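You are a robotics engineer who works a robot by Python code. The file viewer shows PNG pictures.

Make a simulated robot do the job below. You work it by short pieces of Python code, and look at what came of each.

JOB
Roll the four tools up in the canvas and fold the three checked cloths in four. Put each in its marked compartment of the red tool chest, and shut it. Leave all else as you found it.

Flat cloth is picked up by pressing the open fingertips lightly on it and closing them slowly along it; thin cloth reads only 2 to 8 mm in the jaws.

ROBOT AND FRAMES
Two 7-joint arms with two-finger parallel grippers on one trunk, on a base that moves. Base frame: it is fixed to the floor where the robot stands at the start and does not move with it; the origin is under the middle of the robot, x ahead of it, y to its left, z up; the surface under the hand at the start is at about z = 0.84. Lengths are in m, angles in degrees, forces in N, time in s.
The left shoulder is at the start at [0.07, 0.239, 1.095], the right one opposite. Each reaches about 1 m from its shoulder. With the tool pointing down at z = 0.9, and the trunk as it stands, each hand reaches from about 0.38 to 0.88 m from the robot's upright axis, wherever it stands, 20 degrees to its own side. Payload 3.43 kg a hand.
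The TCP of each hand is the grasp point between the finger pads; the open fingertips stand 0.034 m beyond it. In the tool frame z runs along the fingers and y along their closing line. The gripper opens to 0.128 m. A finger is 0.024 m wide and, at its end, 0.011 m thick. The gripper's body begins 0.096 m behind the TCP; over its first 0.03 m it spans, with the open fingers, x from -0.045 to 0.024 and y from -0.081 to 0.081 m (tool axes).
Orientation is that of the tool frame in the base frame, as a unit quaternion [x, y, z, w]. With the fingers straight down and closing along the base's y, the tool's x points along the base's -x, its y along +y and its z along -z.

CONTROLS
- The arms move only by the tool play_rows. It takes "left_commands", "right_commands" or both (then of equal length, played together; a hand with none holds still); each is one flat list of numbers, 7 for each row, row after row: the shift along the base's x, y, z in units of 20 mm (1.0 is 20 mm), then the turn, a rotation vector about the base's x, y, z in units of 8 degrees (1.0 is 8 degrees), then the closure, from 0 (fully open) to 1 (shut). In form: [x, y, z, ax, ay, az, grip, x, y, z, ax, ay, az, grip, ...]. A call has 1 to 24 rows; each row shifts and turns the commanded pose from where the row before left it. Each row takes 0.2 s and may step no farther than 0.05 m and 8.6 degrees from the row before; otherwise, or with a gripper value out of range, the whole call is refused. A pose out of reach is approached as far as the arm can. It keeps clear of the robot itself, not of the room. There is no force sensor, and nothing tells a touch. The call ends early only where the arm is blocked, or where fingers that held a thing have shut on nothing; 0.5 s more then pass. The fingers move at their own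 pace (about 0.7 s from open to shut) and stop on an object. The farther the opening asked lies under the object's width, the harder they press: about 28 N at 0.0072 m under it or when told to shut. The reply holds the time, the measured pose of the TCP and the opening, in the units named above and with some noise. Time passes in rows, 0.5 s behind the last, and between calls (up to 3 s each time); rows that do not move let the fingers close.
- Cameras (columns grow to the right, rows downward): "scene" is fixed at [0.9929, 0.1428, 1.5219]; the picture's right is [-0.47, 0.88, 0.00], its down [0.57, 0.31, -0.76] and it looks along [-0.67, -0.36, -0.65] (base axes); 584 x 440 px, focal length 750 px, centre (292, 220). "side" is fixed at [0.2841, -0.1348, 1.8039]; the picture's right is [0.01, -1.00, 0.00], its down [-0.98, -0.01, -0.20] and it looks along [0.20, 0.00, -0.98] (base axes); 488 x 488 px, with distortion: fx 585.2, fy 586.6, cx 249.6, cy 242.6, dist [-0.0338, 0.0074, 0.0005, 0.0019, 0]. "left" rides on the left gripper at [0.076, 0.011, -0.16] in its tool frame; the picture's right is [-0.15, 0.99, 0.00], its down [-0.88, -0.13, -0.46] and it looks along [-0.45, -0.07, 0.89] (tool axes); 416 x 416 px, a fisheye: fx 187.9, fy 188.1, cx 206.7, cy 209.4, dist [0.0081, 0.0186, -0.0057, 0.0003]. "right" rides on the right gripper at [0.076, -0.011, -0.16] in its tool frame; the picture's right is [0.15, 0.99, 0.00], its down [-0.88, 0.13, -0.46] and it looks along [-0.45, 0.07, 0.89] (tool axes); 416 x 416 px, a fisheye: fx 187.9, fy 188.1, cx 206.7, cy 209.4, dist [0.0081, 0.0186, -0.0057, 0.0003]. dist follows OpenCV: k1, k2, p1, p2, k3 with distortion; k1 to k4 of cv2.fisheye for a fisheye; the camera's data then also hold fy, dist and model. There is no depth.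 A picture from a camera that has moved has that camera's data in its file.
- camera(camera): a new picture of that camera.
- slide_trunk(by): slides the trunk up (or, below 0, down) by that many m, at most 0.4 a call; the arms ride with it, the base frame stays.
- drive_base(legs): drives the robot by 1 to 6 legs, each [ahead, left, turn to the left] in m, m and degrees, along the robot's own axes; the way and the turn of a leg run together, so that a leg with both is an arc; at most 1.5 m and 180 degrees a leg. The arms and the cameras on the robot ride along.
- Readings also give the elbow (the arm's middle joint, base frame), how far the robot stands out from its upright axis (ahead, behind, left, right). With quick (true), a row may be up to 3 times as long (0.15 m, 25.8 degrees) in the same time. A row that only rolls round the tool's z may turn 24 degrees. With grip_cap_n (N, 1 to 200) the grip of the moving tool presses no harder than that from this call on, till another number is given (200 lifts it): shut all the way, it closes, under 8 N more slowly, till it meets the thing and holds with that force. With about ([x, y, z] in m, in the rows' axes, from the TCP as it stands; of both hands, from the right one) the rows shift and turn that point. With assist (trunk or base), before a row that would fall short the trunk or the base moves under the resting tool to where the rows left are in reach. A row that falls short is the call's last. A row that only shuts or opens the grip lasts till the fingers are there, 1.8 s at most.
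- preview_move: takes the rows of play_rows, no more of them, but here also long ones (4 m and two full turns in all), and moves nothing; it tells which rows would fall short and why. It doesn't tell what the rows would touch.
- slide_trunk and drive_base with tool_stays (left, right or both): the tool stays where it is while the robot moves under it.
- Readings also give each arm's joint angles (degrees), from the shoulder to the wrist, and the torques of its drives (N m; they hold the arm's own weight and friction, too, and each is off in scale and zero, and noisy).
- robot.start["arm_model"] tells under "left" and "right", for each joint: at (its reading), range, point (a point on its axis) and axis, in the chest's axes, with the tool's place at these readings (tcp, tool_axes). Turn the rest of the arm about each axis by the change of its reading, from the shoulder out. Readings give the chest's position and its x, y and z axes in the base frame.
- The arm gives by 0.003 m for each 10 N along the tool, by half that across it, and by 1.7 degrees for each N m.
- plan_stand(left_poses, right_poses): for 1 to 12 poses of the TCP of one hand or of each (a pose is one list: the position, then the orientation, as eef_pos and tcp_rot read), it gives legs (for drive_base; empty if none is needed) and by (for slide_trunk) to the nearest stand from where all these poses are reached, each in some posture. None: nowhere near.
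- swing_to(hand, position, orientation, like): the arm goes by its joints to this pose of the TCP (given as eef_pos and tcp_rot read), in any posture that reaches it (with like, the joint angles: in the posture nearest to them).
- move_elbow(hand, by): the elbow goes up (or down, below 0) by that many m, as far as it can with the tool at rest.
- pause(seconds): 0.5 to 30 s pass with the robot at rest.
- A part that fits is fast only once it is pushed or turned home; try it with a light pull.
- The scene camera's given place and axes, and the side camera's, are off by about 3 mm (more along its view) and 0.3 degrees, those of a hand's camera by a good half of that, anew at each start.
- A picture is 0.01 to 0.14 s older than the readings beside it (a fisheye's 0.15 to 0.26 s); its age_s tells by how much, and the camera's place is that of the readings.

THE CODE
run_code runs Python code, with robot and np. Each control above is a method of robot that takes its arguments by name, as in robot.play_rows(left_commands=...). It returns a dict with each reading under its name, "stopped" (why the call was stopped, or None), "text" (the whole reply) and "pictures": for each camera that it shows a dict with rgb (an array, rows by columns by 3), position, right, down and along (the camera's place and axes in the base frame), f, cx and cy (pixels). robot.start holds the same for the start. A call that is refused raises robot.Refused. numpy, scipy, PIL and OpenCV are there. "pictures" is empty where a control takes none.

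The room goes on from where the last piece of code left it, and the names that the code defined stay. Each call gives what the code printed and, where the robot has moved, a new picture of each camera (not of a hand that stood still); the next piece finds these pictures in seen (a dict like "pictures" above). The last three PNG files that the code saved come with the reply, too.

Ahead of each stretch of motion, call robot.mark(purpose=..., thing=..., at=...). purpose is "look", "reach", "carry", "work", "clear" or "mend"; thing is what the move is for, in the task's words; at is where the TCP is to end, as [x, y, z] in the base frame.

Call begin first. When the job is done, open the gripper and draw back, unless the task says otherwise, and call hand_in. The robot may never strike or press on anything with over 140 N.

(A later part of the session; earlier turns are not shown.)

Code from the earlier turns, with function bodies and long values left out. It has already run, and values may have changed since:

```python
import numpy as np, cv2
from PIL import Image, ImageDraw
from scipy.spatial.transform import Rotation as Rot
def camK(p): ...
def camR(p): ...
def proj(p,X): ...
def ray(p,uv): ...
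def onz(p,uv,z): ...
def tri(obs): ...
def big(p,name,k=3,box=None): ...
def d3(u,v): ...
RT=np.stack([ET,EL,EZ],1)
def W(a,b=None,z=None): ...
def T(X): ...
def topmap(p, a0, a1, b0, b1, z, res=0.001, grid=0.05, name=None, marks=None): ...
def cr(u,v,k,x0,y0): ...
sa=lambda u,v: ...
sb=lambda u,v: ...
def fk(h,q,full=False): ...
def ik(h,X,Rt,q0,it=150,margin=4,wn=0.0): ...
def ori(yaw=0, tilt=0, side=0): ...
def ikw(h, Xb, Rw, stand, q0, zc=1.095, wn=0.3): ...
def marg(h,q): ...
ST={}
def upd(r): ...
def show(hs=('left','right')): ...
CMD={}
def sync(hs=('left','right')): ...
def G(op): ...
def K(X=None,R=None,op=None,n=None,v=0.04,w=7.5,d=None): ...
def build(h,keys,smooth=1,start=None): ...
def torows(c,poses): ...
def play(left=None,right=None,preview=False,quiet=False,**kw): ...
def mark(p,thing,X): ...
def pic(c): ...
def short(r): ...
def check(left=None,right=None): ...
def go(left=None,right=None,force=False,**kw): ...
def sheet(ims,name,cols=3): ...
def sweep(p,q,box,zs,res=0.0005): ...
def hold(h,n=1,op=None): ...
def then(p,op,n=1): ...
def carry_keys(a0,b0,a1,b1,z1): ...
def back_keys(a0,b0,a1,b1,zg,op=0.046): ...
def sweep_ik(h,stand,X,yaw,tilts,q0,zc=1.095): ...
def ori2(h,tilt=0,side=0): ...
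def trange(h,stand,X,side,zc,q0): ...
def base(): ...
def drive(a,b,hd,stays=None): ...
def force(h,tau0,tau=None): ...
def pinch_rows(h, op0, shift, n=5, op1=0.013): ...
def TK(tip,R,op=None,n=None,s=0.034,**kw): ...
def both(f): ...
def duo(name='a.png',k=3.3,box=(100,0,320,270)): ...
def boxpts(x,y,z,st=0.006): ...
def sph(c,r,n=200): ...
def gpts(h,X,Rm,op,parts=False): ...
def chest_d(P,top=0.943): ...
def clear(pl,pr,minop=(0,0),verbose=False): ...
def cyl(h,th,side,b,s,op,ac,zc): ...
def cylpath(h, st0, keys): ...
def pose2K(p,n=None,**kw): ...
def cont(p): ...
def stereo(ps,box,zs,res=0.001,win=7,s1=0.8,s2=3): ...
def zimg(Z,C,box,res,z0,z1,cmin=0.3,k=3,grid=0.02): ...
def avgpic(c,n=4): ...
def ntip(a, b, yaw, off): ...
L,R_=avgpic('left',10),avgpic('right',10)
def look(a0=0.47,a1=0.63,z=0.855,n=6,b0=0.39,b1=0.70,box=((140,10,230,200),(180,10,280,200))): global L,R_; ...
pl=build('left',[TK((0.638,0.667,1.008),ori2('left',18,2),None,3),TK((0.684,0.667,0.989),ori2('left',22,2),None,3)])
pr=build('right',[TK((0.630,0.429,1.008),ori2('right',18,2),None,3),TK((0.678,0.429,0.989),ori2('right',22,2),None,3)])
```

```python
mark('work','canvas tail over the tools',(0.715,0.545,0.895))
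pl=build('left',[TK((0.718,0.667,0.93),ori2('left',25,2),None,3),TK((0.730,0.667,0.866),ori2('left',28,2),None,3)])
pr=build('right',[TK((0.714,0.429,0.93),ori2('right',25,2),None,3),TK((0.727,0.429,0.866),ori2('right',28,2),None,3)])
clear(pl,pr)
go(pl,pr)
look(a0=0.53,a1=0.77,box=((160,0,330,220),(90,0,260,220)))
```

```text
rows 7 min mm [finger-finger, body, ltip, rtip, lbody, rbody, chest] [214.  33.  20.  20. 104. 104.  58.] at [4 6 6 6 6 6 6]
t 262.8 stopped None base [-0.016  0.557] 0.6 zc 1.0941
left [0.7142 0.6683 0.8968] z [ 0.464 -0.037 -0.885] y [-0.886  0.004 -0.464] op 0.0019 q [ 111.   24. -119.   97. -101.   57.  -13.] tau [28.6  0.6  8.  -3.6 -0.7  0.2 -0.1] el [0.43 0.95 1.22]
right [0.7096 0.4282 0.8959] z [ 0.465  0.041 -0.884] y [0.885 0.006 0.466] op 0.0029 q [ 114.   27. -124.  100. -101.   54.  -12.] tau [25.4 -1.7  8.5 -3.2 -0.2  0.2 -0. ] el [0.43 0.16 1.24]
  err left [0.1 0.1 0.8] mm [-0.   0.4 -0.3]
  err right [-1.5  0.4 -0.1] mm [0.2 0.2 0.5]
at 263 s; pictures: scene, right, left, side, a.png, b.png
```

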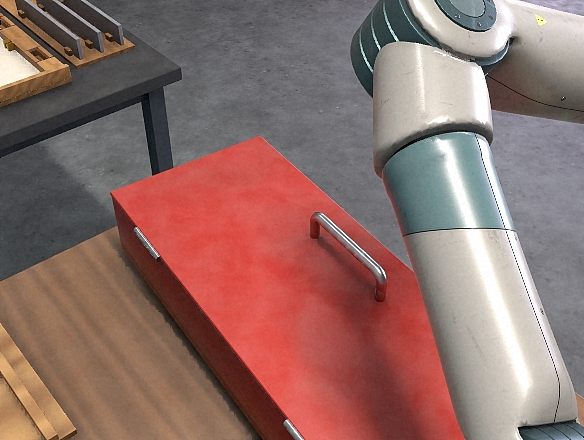

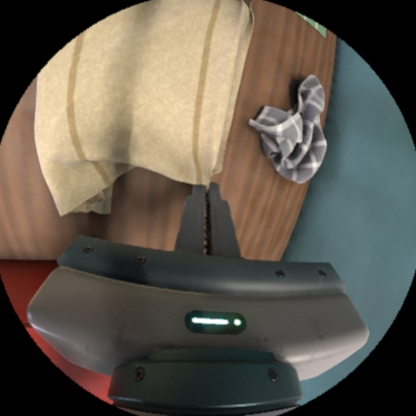

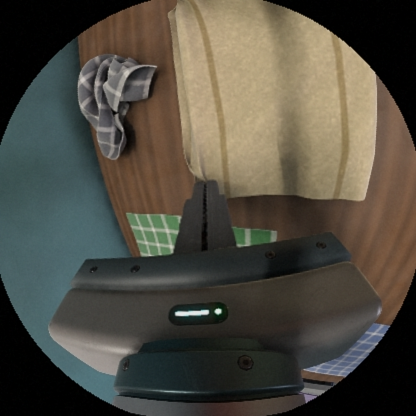

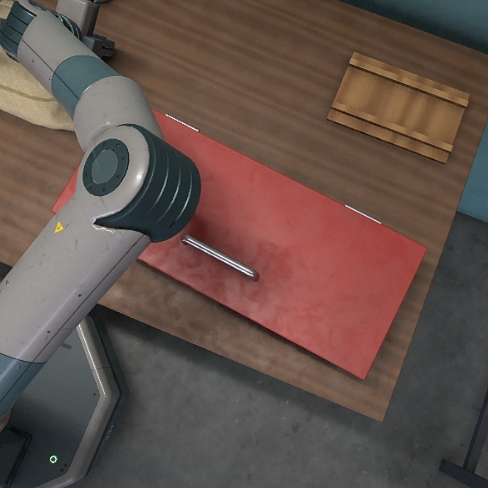

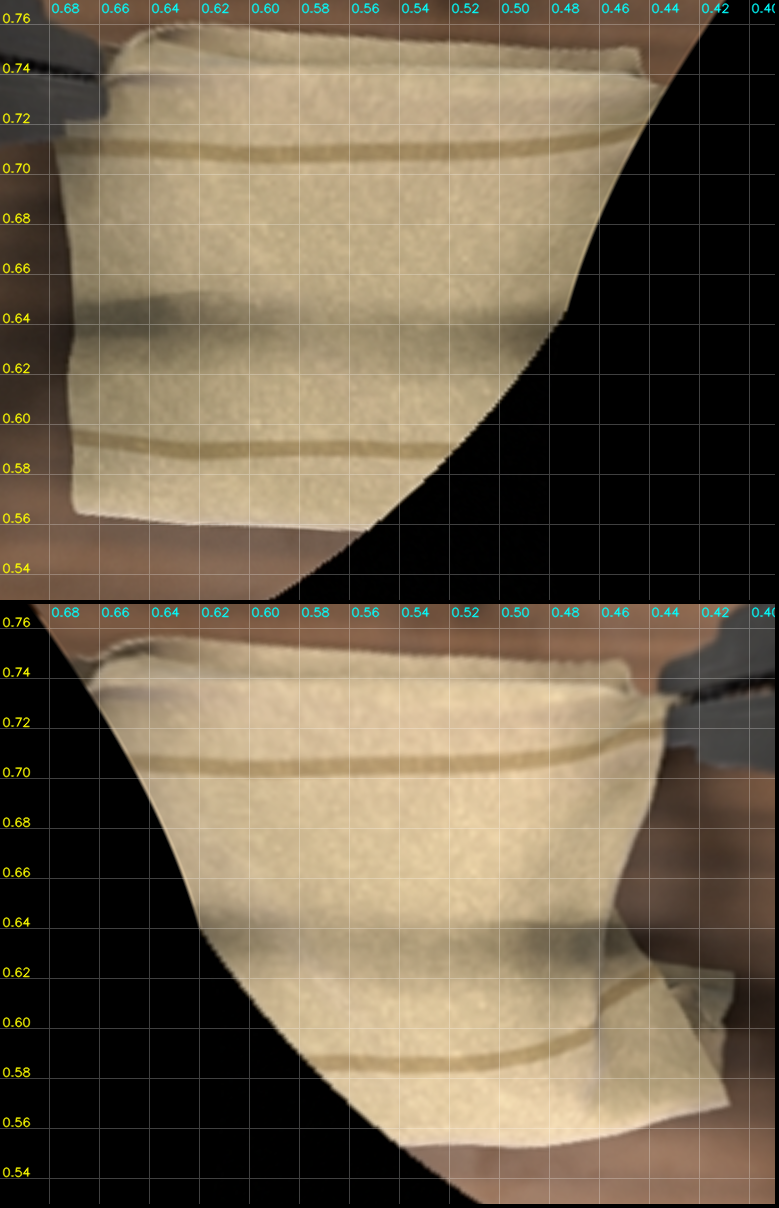

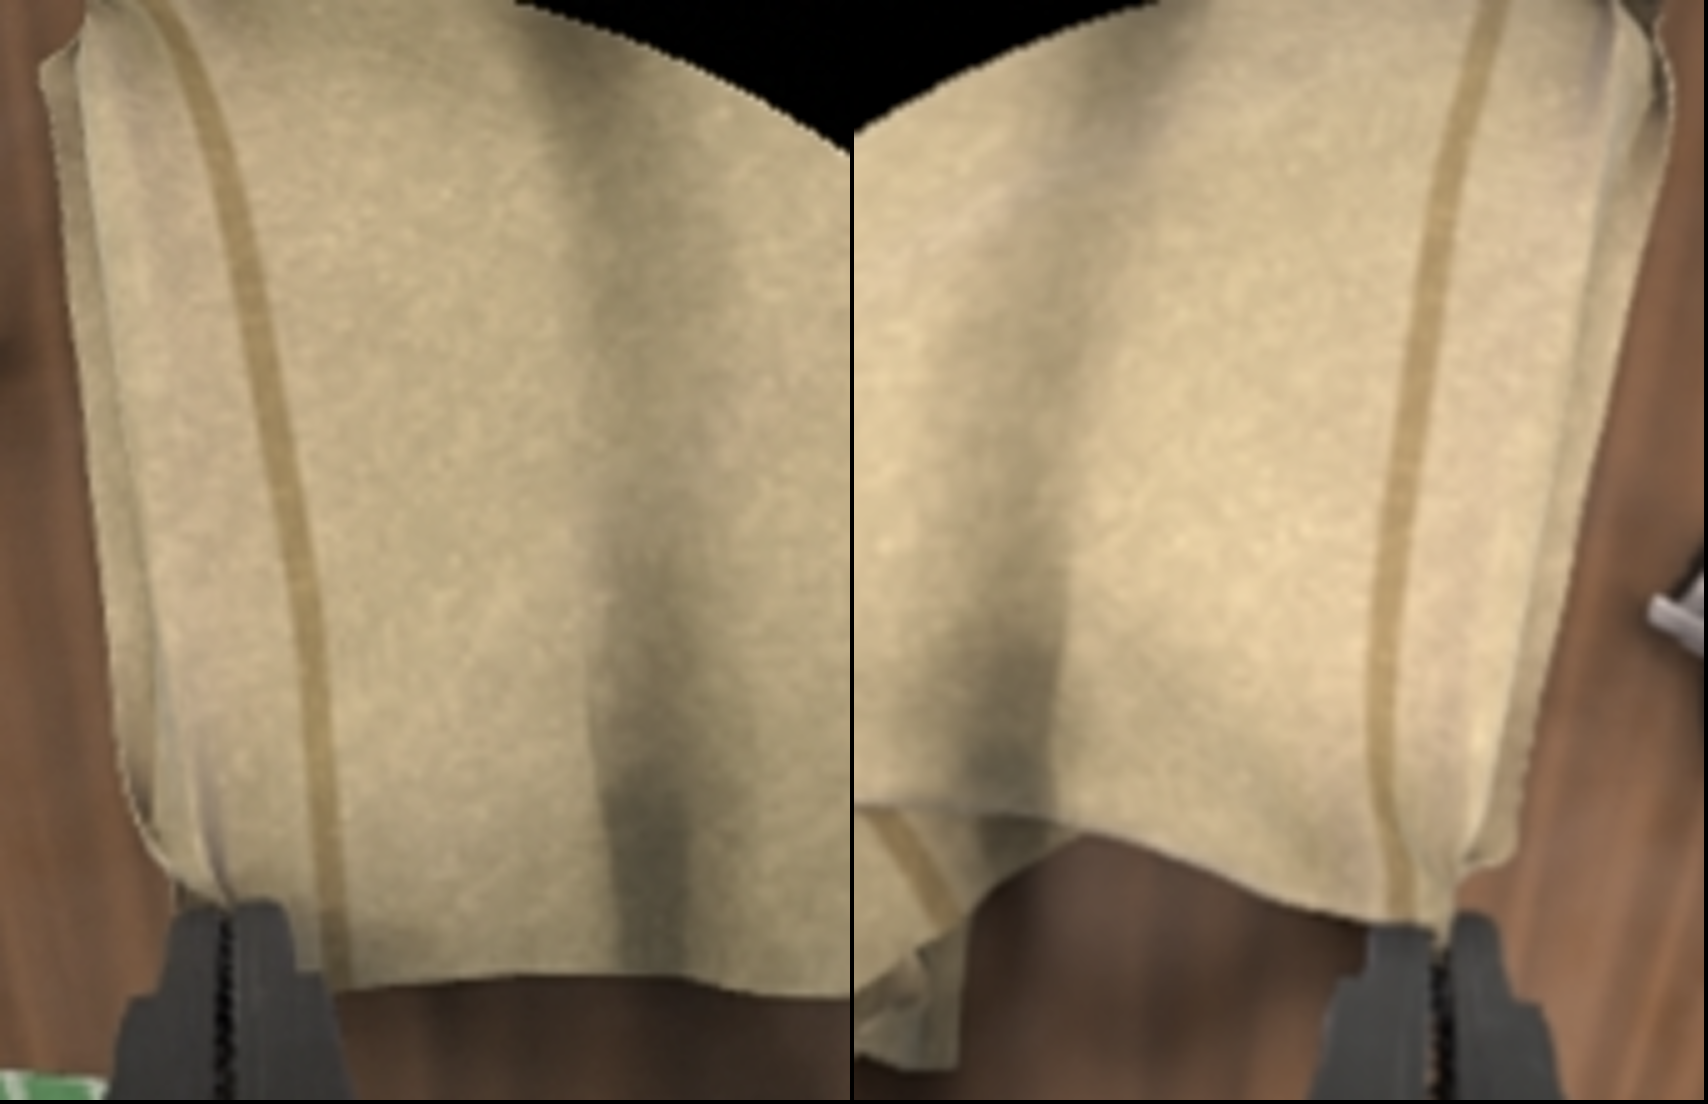

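```python
mark('mend','canvas tail, right edge',(0.712,0.425,0.93))
Rr=CMD['right']['R']
def roll(Rm,deg): return Rm@Rot.from_euler('z',deg,degrees=True).as_matrix()
R1=roll(Rr,-90)
print((RT.T@R1).round(2),(RT.T@ori(0,28,0)).round(2))
pr=build('right',[TK((0.720,0.428,0.905),roll(Rr,-32),None,4),TK((0.720,0.426,0.905),R1,None,7)])
pl=build('left',[TK((0.724,0.665,0.895),CMD['left']['R'],None,4)])
clear(pl,pr)
go(pl,pr)
look(a0=0.53,a1=0.77,box=((160,0,330,220),(110,40,330,260)))
```

```text
[[-0.88 -0.02  0.47]
 [ 0.    1.    0.03]
 [-0.47  0.03 -0.88]] [[-0.88 -0.    0.47]
 [ 0.    1.   -0.  ]
 [-0.47  0.   -0.88]]
rows 12 min mm [finger-finger, body, ltip, rtip, lbody, rbody, chest] [208.  34.  24.  26. 108. 110.  50.] at [6 0 0 0 0 0 2]
t 266.1 stopped None base [-0.016  0.557] 0.6 zc 1.0941
left [0.708  0.6636 0.9253] z [ 0.466 -0.044 -0.884] y [-0.884  0.001 -0.467] op 0.0019 q [ 113.   24. -117.   98.  -99.   59.  -14.] tau [29.   4.1  5.8 -5.  -1.2  1.6 -0.1] el [0.43 0.95 1.24]
right [0.703  0.4274 0.9343] z [ 0.464  0.049 -0.885] y [-0.027  0.999  0.041] op 0.0036 q [ 119.   27. -124.  101.  -96.   54. -104.] tau [25.1  0.8  5.8 -4.5 -0.4  1.6 -0.1] el [0.42 0.15 1.27]
  err left [-0.1 -2.6  0.3] mm [-0.4  0.2 -0.3]
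  err right [-1.1  2.6 -0.7] mm [0.6 0.3 0.6]
at 266 s; pictures: scene, right, left, side, a.png
```

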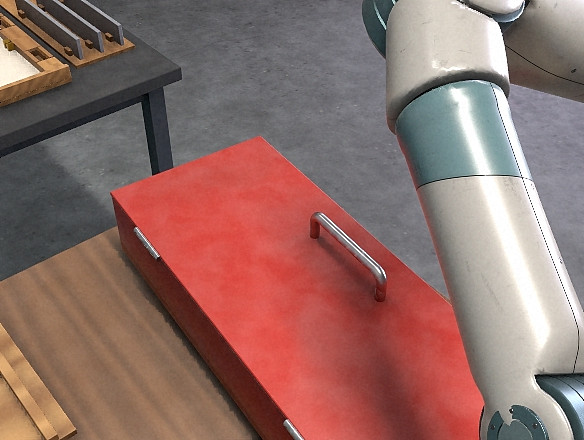

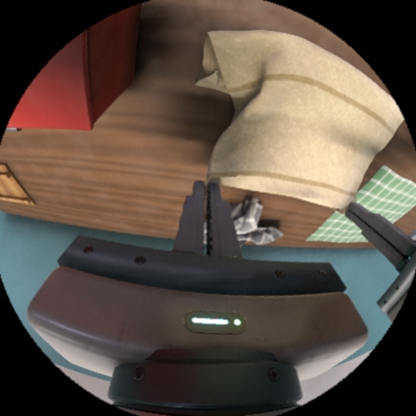

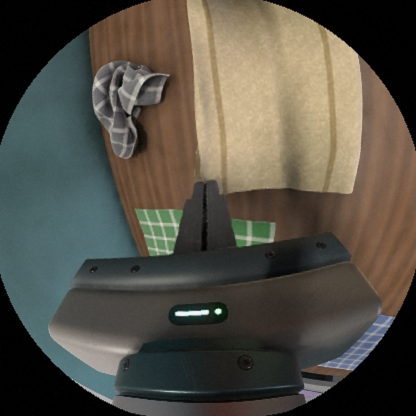

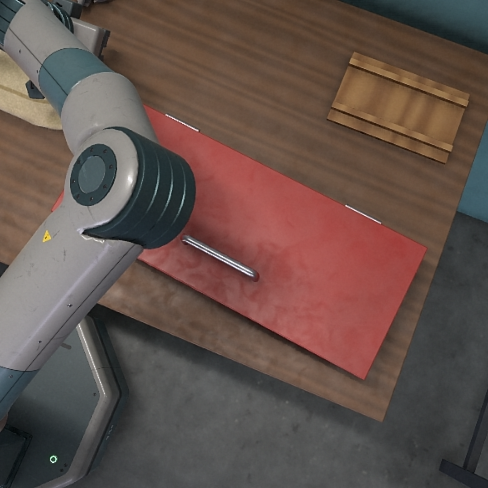

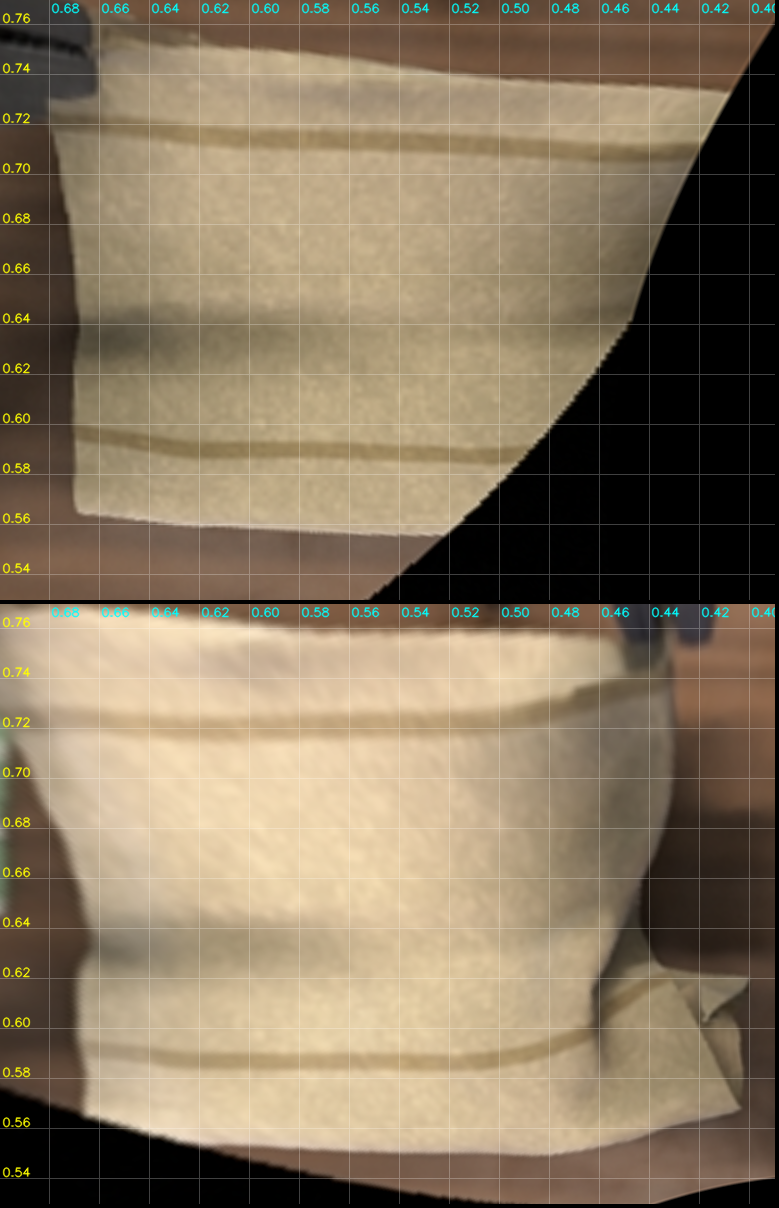

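```python
mark('work','canvas tail over the tools',(0.715,0.545,0.895))
RL=CMD['left']['R']; RR=CMD['right']['R']
pl=build('left',[TK((0.730,0.665,0.864),RL,None,3),TK((0.733,0.665,0.864),RL,0.03,3)])
pr=build('right',[TK((0.727,0.434,0.864),RR,None,3),TK((0.729,0.430,0.864),RR,0.03,3)])
pl+=build('left',[TK((0.728,0.668,0.895),RL,0.034,2),TK((0.615,0.665,0.915),ori2('left',0,2),0.036,10)],start=cont(pl))
pr+=build('right',[TK((0.722,0.428,0.895),roll(RR,14),0.034,2),TK((0.612,0.432,0.915),ori2('right',0,2),0.036,10)],start=cont(pr))
clear(pl,pr)
go(pl,pr)
look(a0=0.53,a1=0.79,box=((120,0,300,220),(120,0,300,220)))
```

```text
rows 20 min mm [finger-finger, body, ltip, rtip, lbody, rbody, chest] [193.  27.  11.  18. 102. 125.  33.] at [ 5 18  5  5  3  3  6]
t 270.8 stopped None base [-0.016  0.557] 0.6 zc 1.0945
left [0.6156 0.6666 0.9491] z [ 0.001 -0.037 -0.999] y [-1.     0.003 -0.002] op 0.0344 q [ 114.   25. -111.   93.  -68.   76.  -29.] tau [27.9 -0.4  9.  -3.3  0.  -0.1 -0.1] el [0.43 0.95 1.24]
right [0.6114 0.4306 0.9485] z [ 0.001  0.04  -0.999] y [1.    0.002 0.001] op 0.0346 q [ 119.   26. -120.   96.  -64.   70.  -31.] tau [24.8 -1.9  8.6 -3.1  0.3  0.2 -0. ] el [0.41 0.16 1.27]
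  err left [0.6 0.4 0.1] mm [-0.1 -0.1 -0.2]
  err right [-0.6 -0.2 -0.5] mm [ 0.3 -0.   0.1]
at 271 s; pictures: scene, right, left, side, a.png, b.png
```

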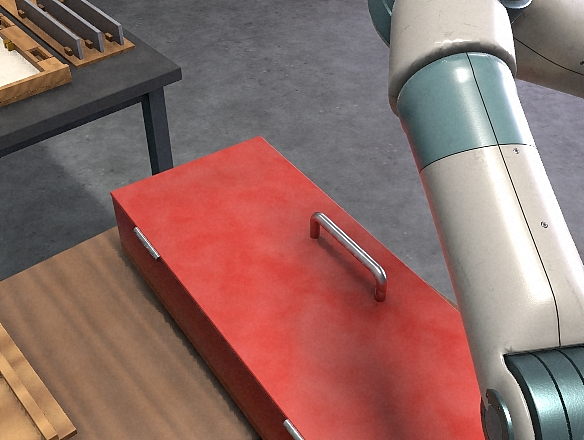

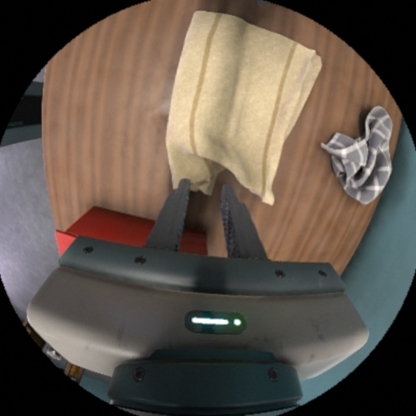

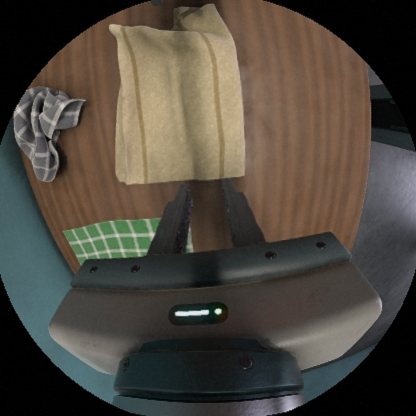

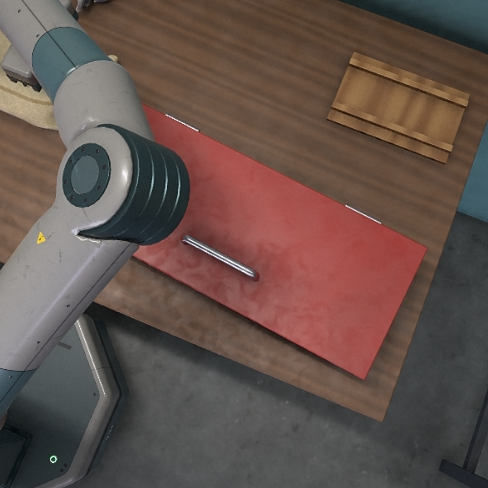

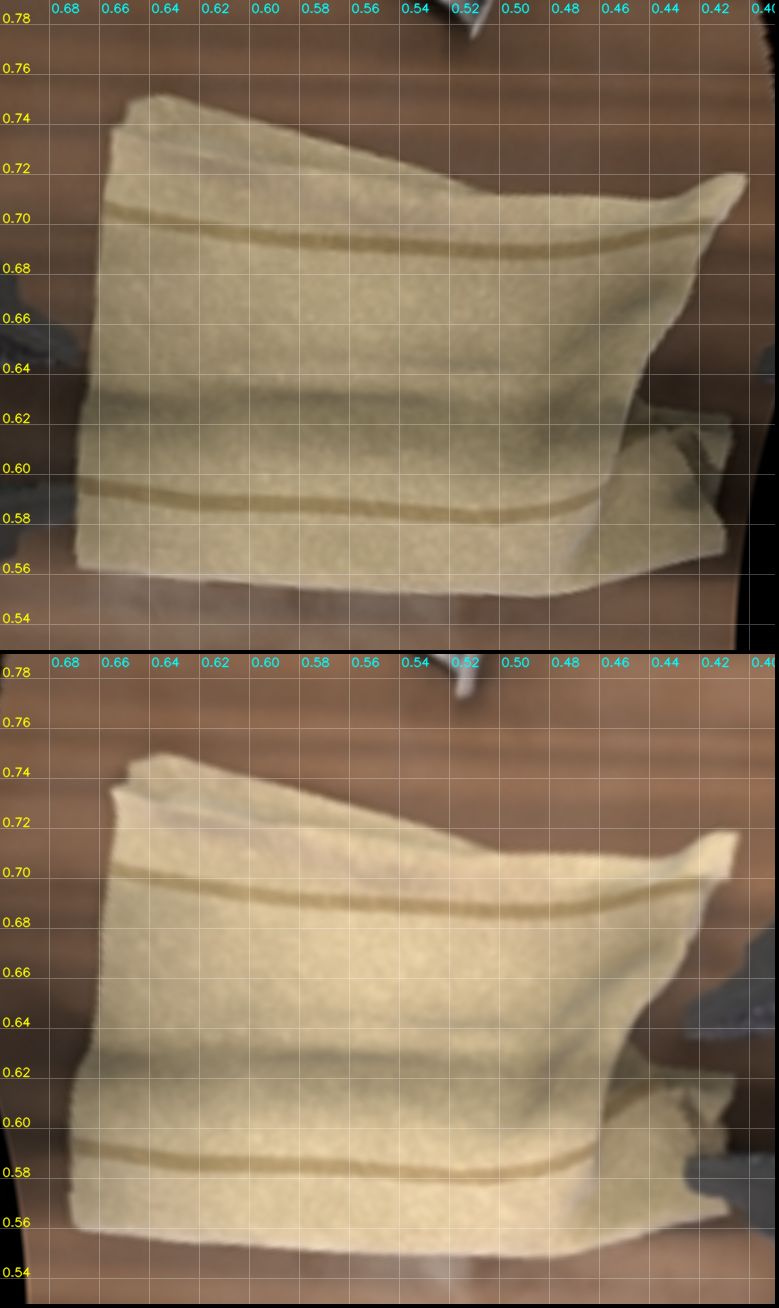

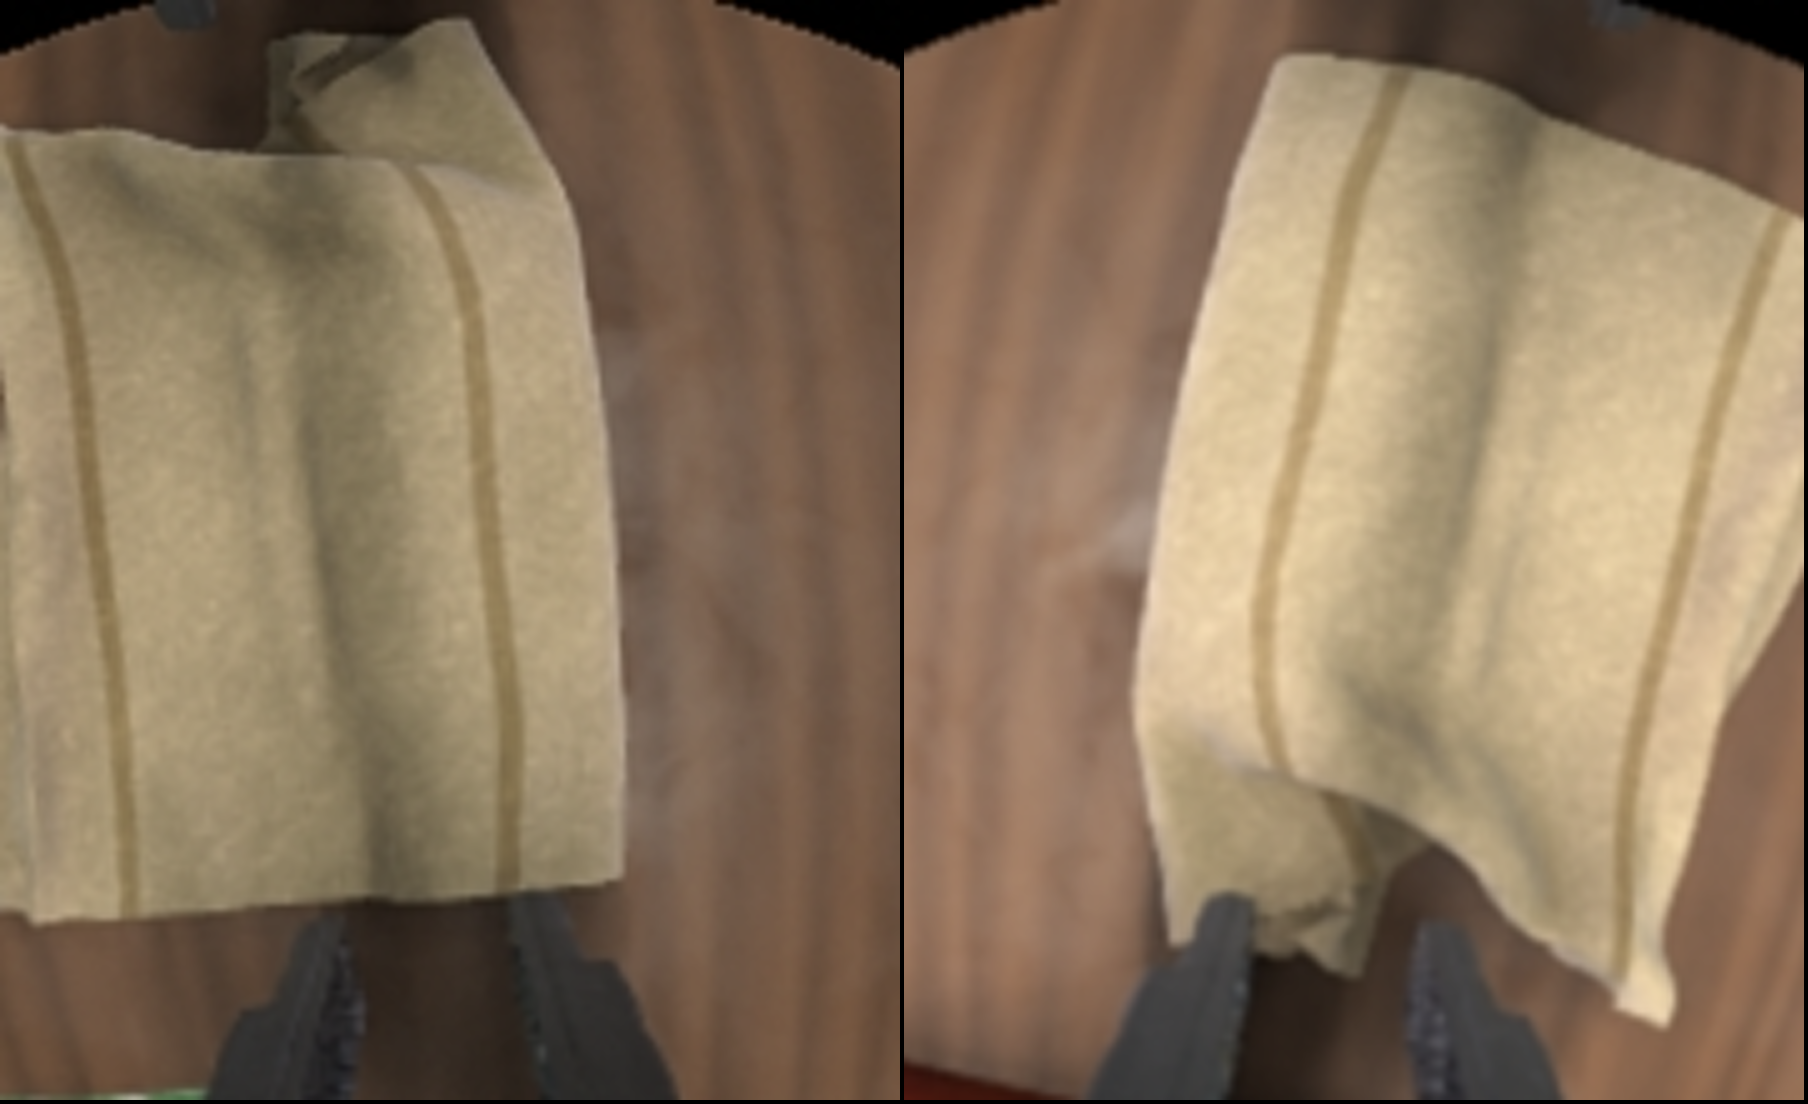

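```python
L,R_=avgpic('left',14),avgpic('right',14); P21=(L,R_)
# align right cam in a by shifting
R2=dict(R_); R2['position']=np.array(R_['position'])+W(0.003,0,0)
box=(0.54,0.76,0.39,0.69)
Z,C=stereo([L,R2],box,np.arange(0.836,0.89,0.001),res=0.001,win=6,s1=0.7,s2=2.5)
im=zimg(Z,C,box,0.001,0.836,0.88,cmin=0.15)
Image.fromarray(im).save('a.png')
for b in (0.66,0.64,0.62,0.58,0.54,0.5,0.48,0.46,0.44):
    j=int((0.69-b)/0.001); print(b,[ (int(round((Z[int((0.76-a)/0.001),j]-0.84)*1000)) if C[int((0.76-a)/0.001),j]>0.15 else None) for a in np.arange(0.56,0.71,0.01)])
```

```text
0.66 [19, 20, 21, 21, 22, 22, 20, 16, 12, 10, 10, 10, 10, 10, 9]
0.64 [20, 21, 23, 23, 23, 21, 19, 15, 9, 7, 7, 7, 8, 8, 5]
0.62 [21, 23, 24, 24, 24, 21, 17, 10, 8, 7, 6, 6, 7, 5, 1]
0.58 [21, 20, 20, 21, 22, 21, 20, 13, 10, 7, 5, 5, 5, 4, 4]
0.54 [19, 21, 22, 24, 25, 24, 21, 15, 10, 7, 5, 4, 4, 4, 4]
0.5 [18, 24, 29, 32, 27, 22, 17, 13, 11, 5, 5, 4, 5, 6, 7]
0.48 [16, 23, 29, 32, 32, 30, 29, 19, 14, 9, 6, 6, 34, 28, 15]
0.46 [15, 16, 24, 26, 29, 30, 32, 31, 30, 29, 28, 10, 31, 27, 18]
0.44 [14, 16, 11, 44, 15, 17, 16, 29, 28, 26, 23, 22, 21, 27, 30]
at 271 s; pictures: a.png
```

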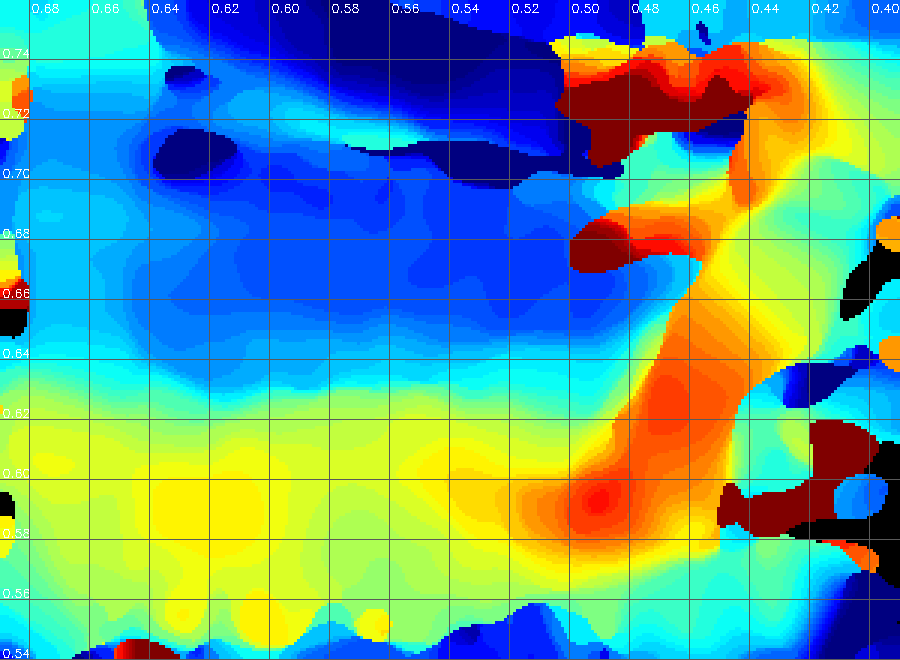

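```python
mark('reach','canvas roll margins',(0.61,0.55,0.875))
RL=ori2('left',-2,3); RR=ori2('right',-2,3)
pl=build('left',[TK((0.612,0.660,0.872),RL,0.046,3),TK((0.612,0.659,0.8405),RL,0.046,4)])
pr=build('right',[TK((0.604,0.440,0.872),RR,0.046,3),TK((0.604,0.441,0.8405),RR,0.046,4)])
clear(pl,pr)
go(pl,pr)
L,R_=duo('a.png')
```

```text
rows 8 min mm [finger-finger, body, ltip, rtip, lbody, rbody, chest] [194.  21.  -1.  -1. 126. 126.  57.] at [7 7 7 7 7 7 7]
t 273.4 stopped None base [-0.016  0.557] 0.6 zc 1.095
left [0.6132 0.6615 0.8762] z [-0.03  -0.052 -0.998] y [-1.     0.003  0.03 ] op 0.0452 q [ 108.   24. -114.   94.  -72.   71.  -28.] tau [27.2 -0.8  7.8 -1.7 -0.1 -0.4 -0.1] el [0.44 0.95 1.2 ]
right [0.6039 0.4386 0.8761] z [-0.034  0.054 -0.998] y [ 0.999  0.001 -0.034] op 0.046 q [ 113.   26. -122.   97.  -68.   65.  -29.] tau [22.4 -3.   6.8 -2.1  0.2 -0.1 -0. ] el [0.43 0.16 1.23]
  err left [-0.   0.7  1.8] mm [ 0.  -0.3 -0.2]
  err right [-1.3 -0.6  1.7] mm [ 0.1 -0.1  0. ]
at 273 s; pictures: scene, right, left, side, a.png
```

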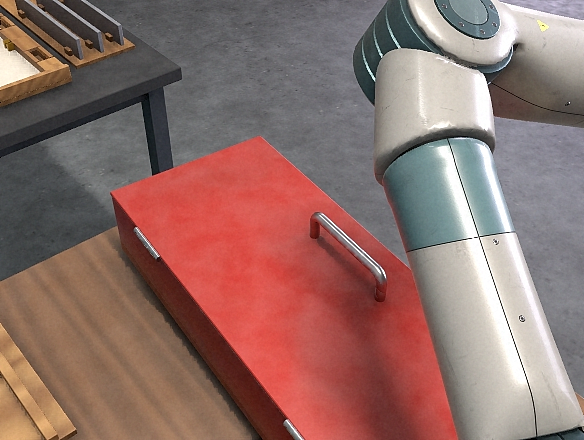

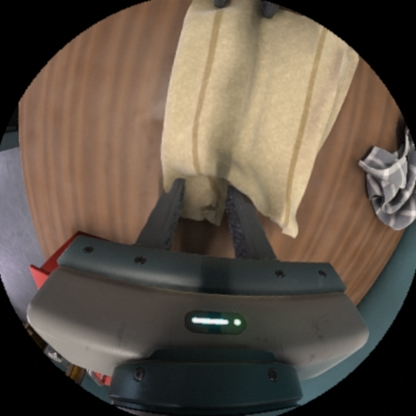

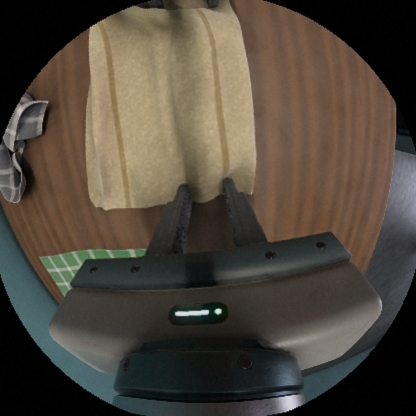

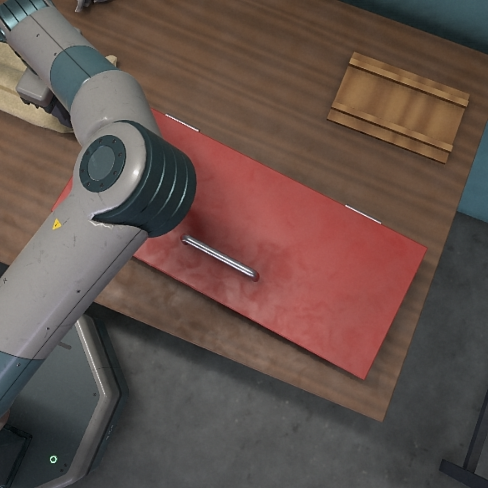

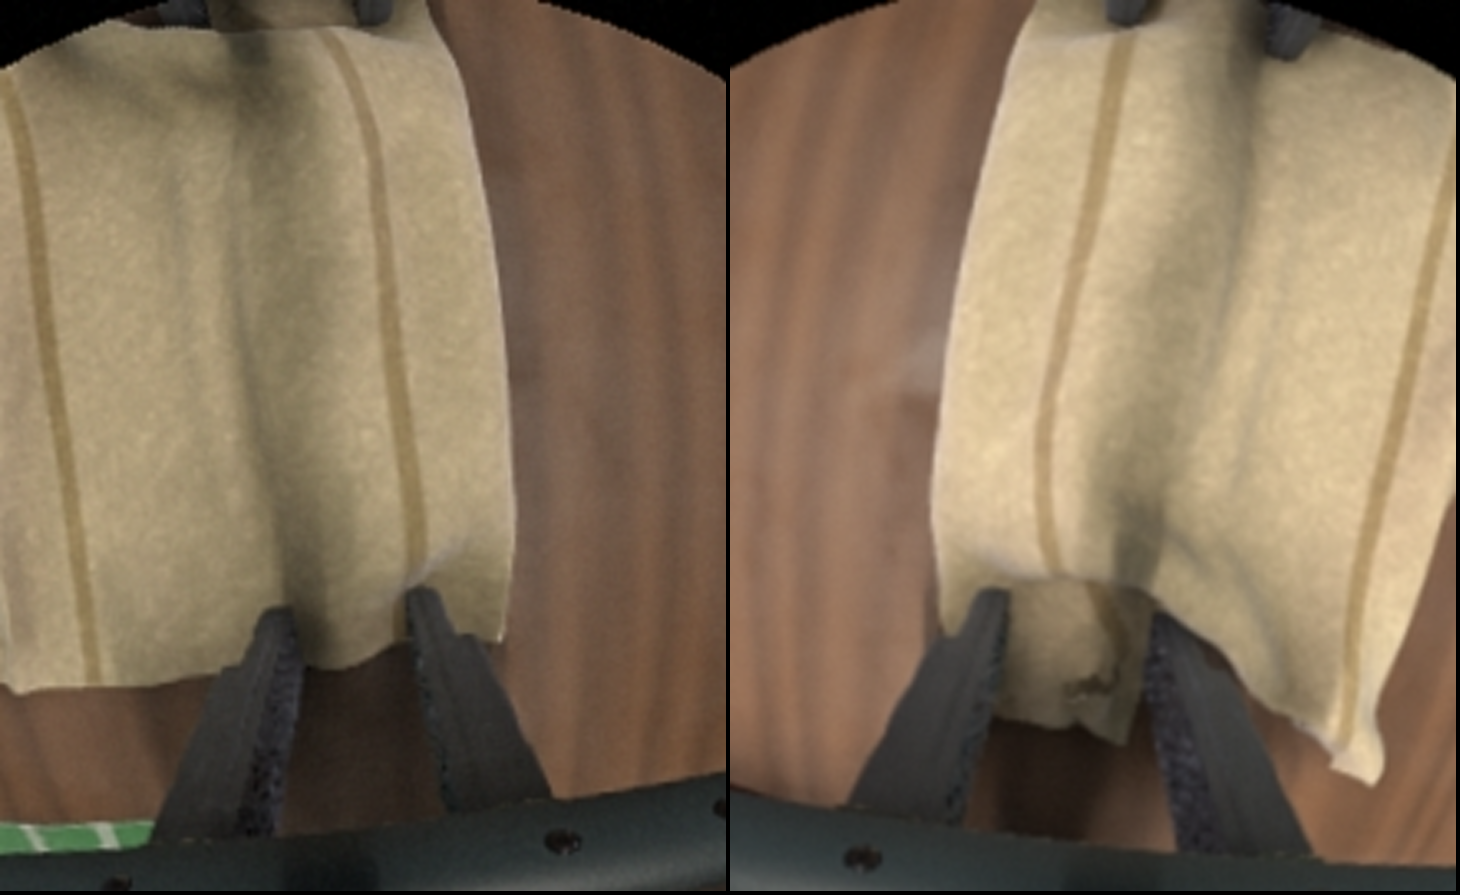

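```python
pl=pinch_rows('left',0.046,(0.013,-0.003,0),n=5); pr=pinch_rows('right',0.046,(0.015,0.002,0),n=5)
clear(pl,pr)
go(pl,pr)
L,R_=duo('a.png')
```

```text
rows 7 min mm [finger-finger, body, ltip, rtip, lbody, rbody, chest] [189.  16.  -1.  -1. 126. 126.  58.] at [5 5 0 0 0 0 0]
t 275.0 stopped None base [-0.016  0.557] 0.6 zc 1.0949
left [0.6257 0.6584 0.8758] z [-0.035 -0.049 -0.998] y [-0.999  0.001  0.035] op 0.0034 q [ 107.   23. -114.   90.  -71.   72.  -30.] tau [28.2 -0.5  8.6 -1.8 -0.2 -0.1 -0.2] el [0.45 0.94 1.2 ]
right [0.6181 0.441  0.8758] z [-0.035  0.055 -0.998] y [ 0.999 -0.004 -0.035] op 0.0047 q [ 112.   25. -121.   94.  -67.   66.  -31.] tau [23.8 -2.2  7.7 -3.  -0.1 -0.1 -0. ] el [0.44 0.17 1.23]
  err left [-0.5  0.7  1.4] mm [ 0.2  0.  -0.1]
  err right [-2.1 -0.3  1.4] mm [ 0.2  0.  -0.2]
at 275 s; pictures: scene, right, left, side, a.png
```

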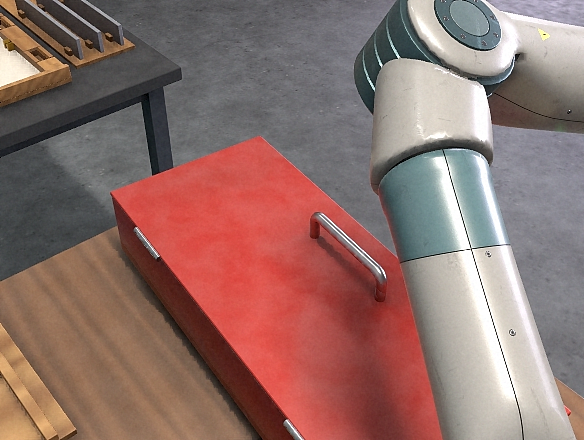

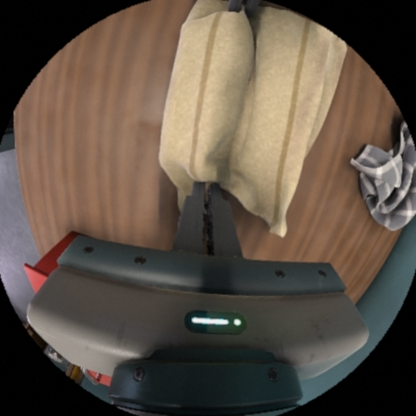

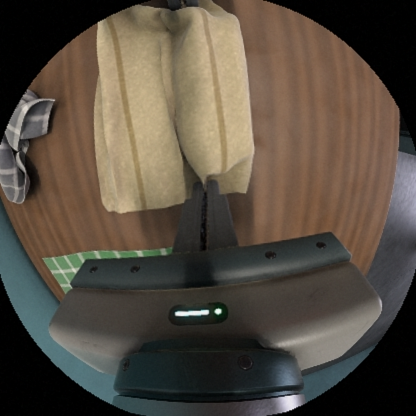

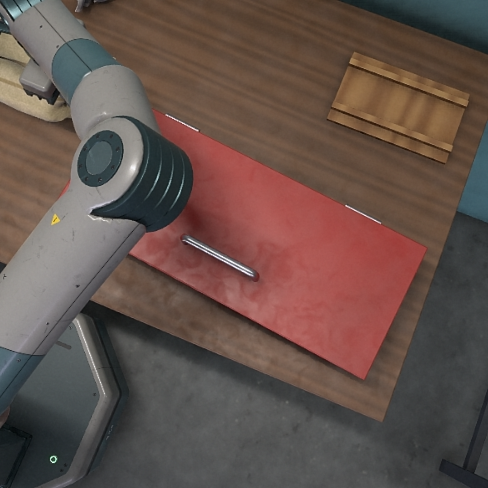

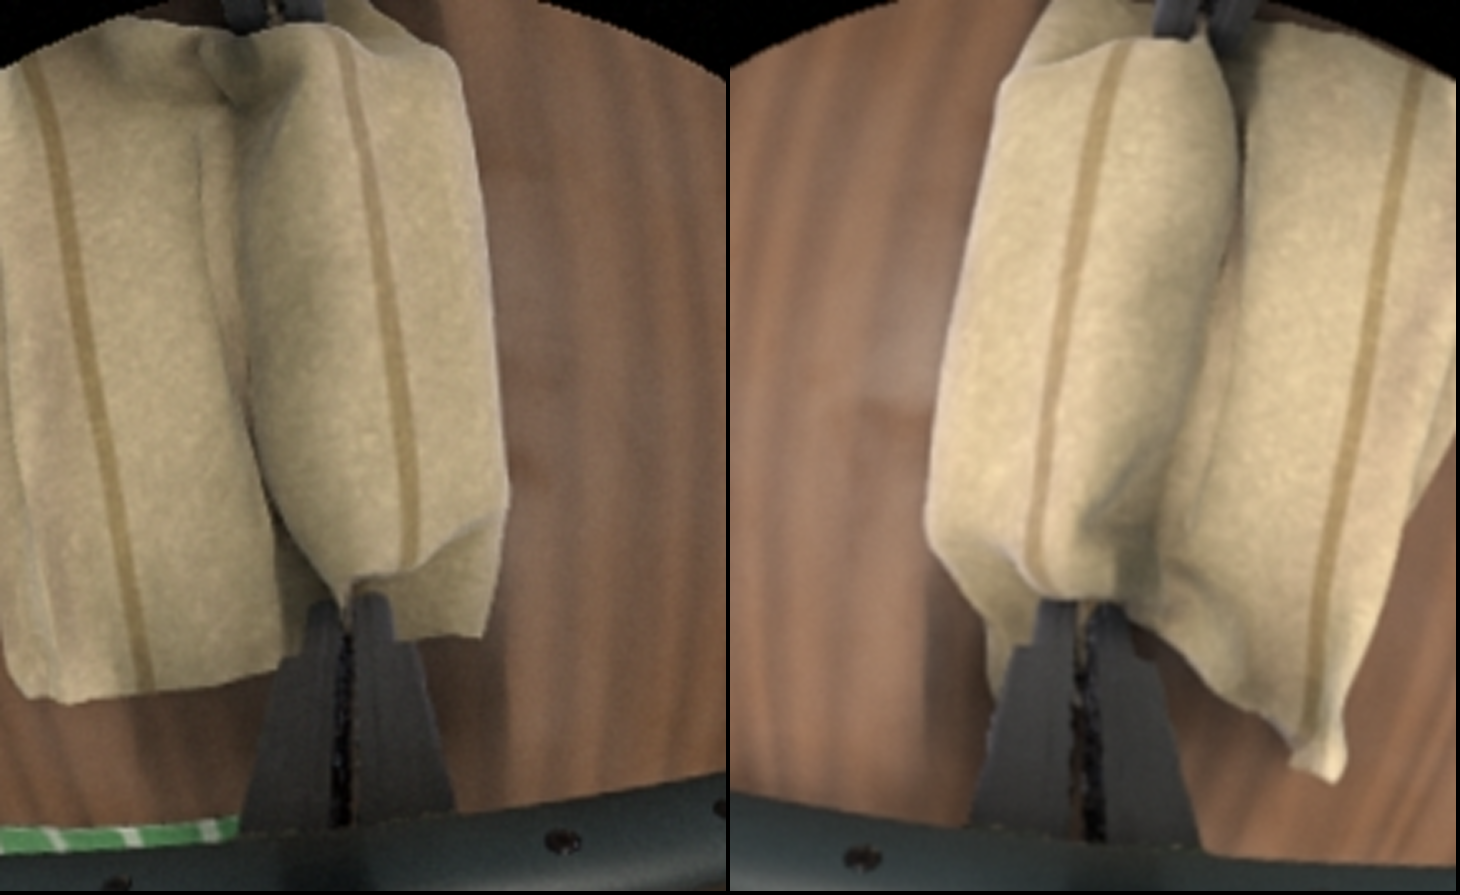

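```python
mark('work','canvas roll onto its tail',(0.60,0.55,0.915))
tau0={h:ST[h]['tau'].copy() for h in ('left','right')}
pl=build('left',[TK((0.603,0.656,0.882),ori2('left',0,3),None,6)])
pr=build('right',[TK((0.600,0.443,0.882),ori2('right',0,3),None,6)])
go(pl,pr)
look(a0=0.53,a1=0.79,box=((120,0,300,220),(120,0,300,220)))
```

```text
t 276.9 stopped None base [-0.016  0.557] 0.6 zc 1.0946
left [0.603  0.6582 0.9157] z [-0.003 -0.051 -0.999] y [-1.     0.002  0.003] op 0.0034 q [ 111.   25. -112.   96.  -71.   73.  -26.] tau [28.4 -0.3  9.1 -2.4 -0.  -0.  -0. ] el [0.43 0.95 1.23]
right [0.5982 0.4408 0.9154] z [ 0.002  0.057 -0.998] y [ 1.    -0.003  0.002] op 0.0036 q [ 117.   26. -121.  100.  -66.   66.  -27.] tau [25.5 -1.6  8.9 -2.7  0.3  0.2  0. ] el [0.42 0.16 1.26]
  err left [ 0.   0.5 -0.3] mm [ 0.1  0.2 -0.1]
  err right [-1.8 -0.4 -0.6] mm [ 0.2 -0.1 -0.2]
at 277 s; pictures: scene, right, left, side, a.png, b.png
```

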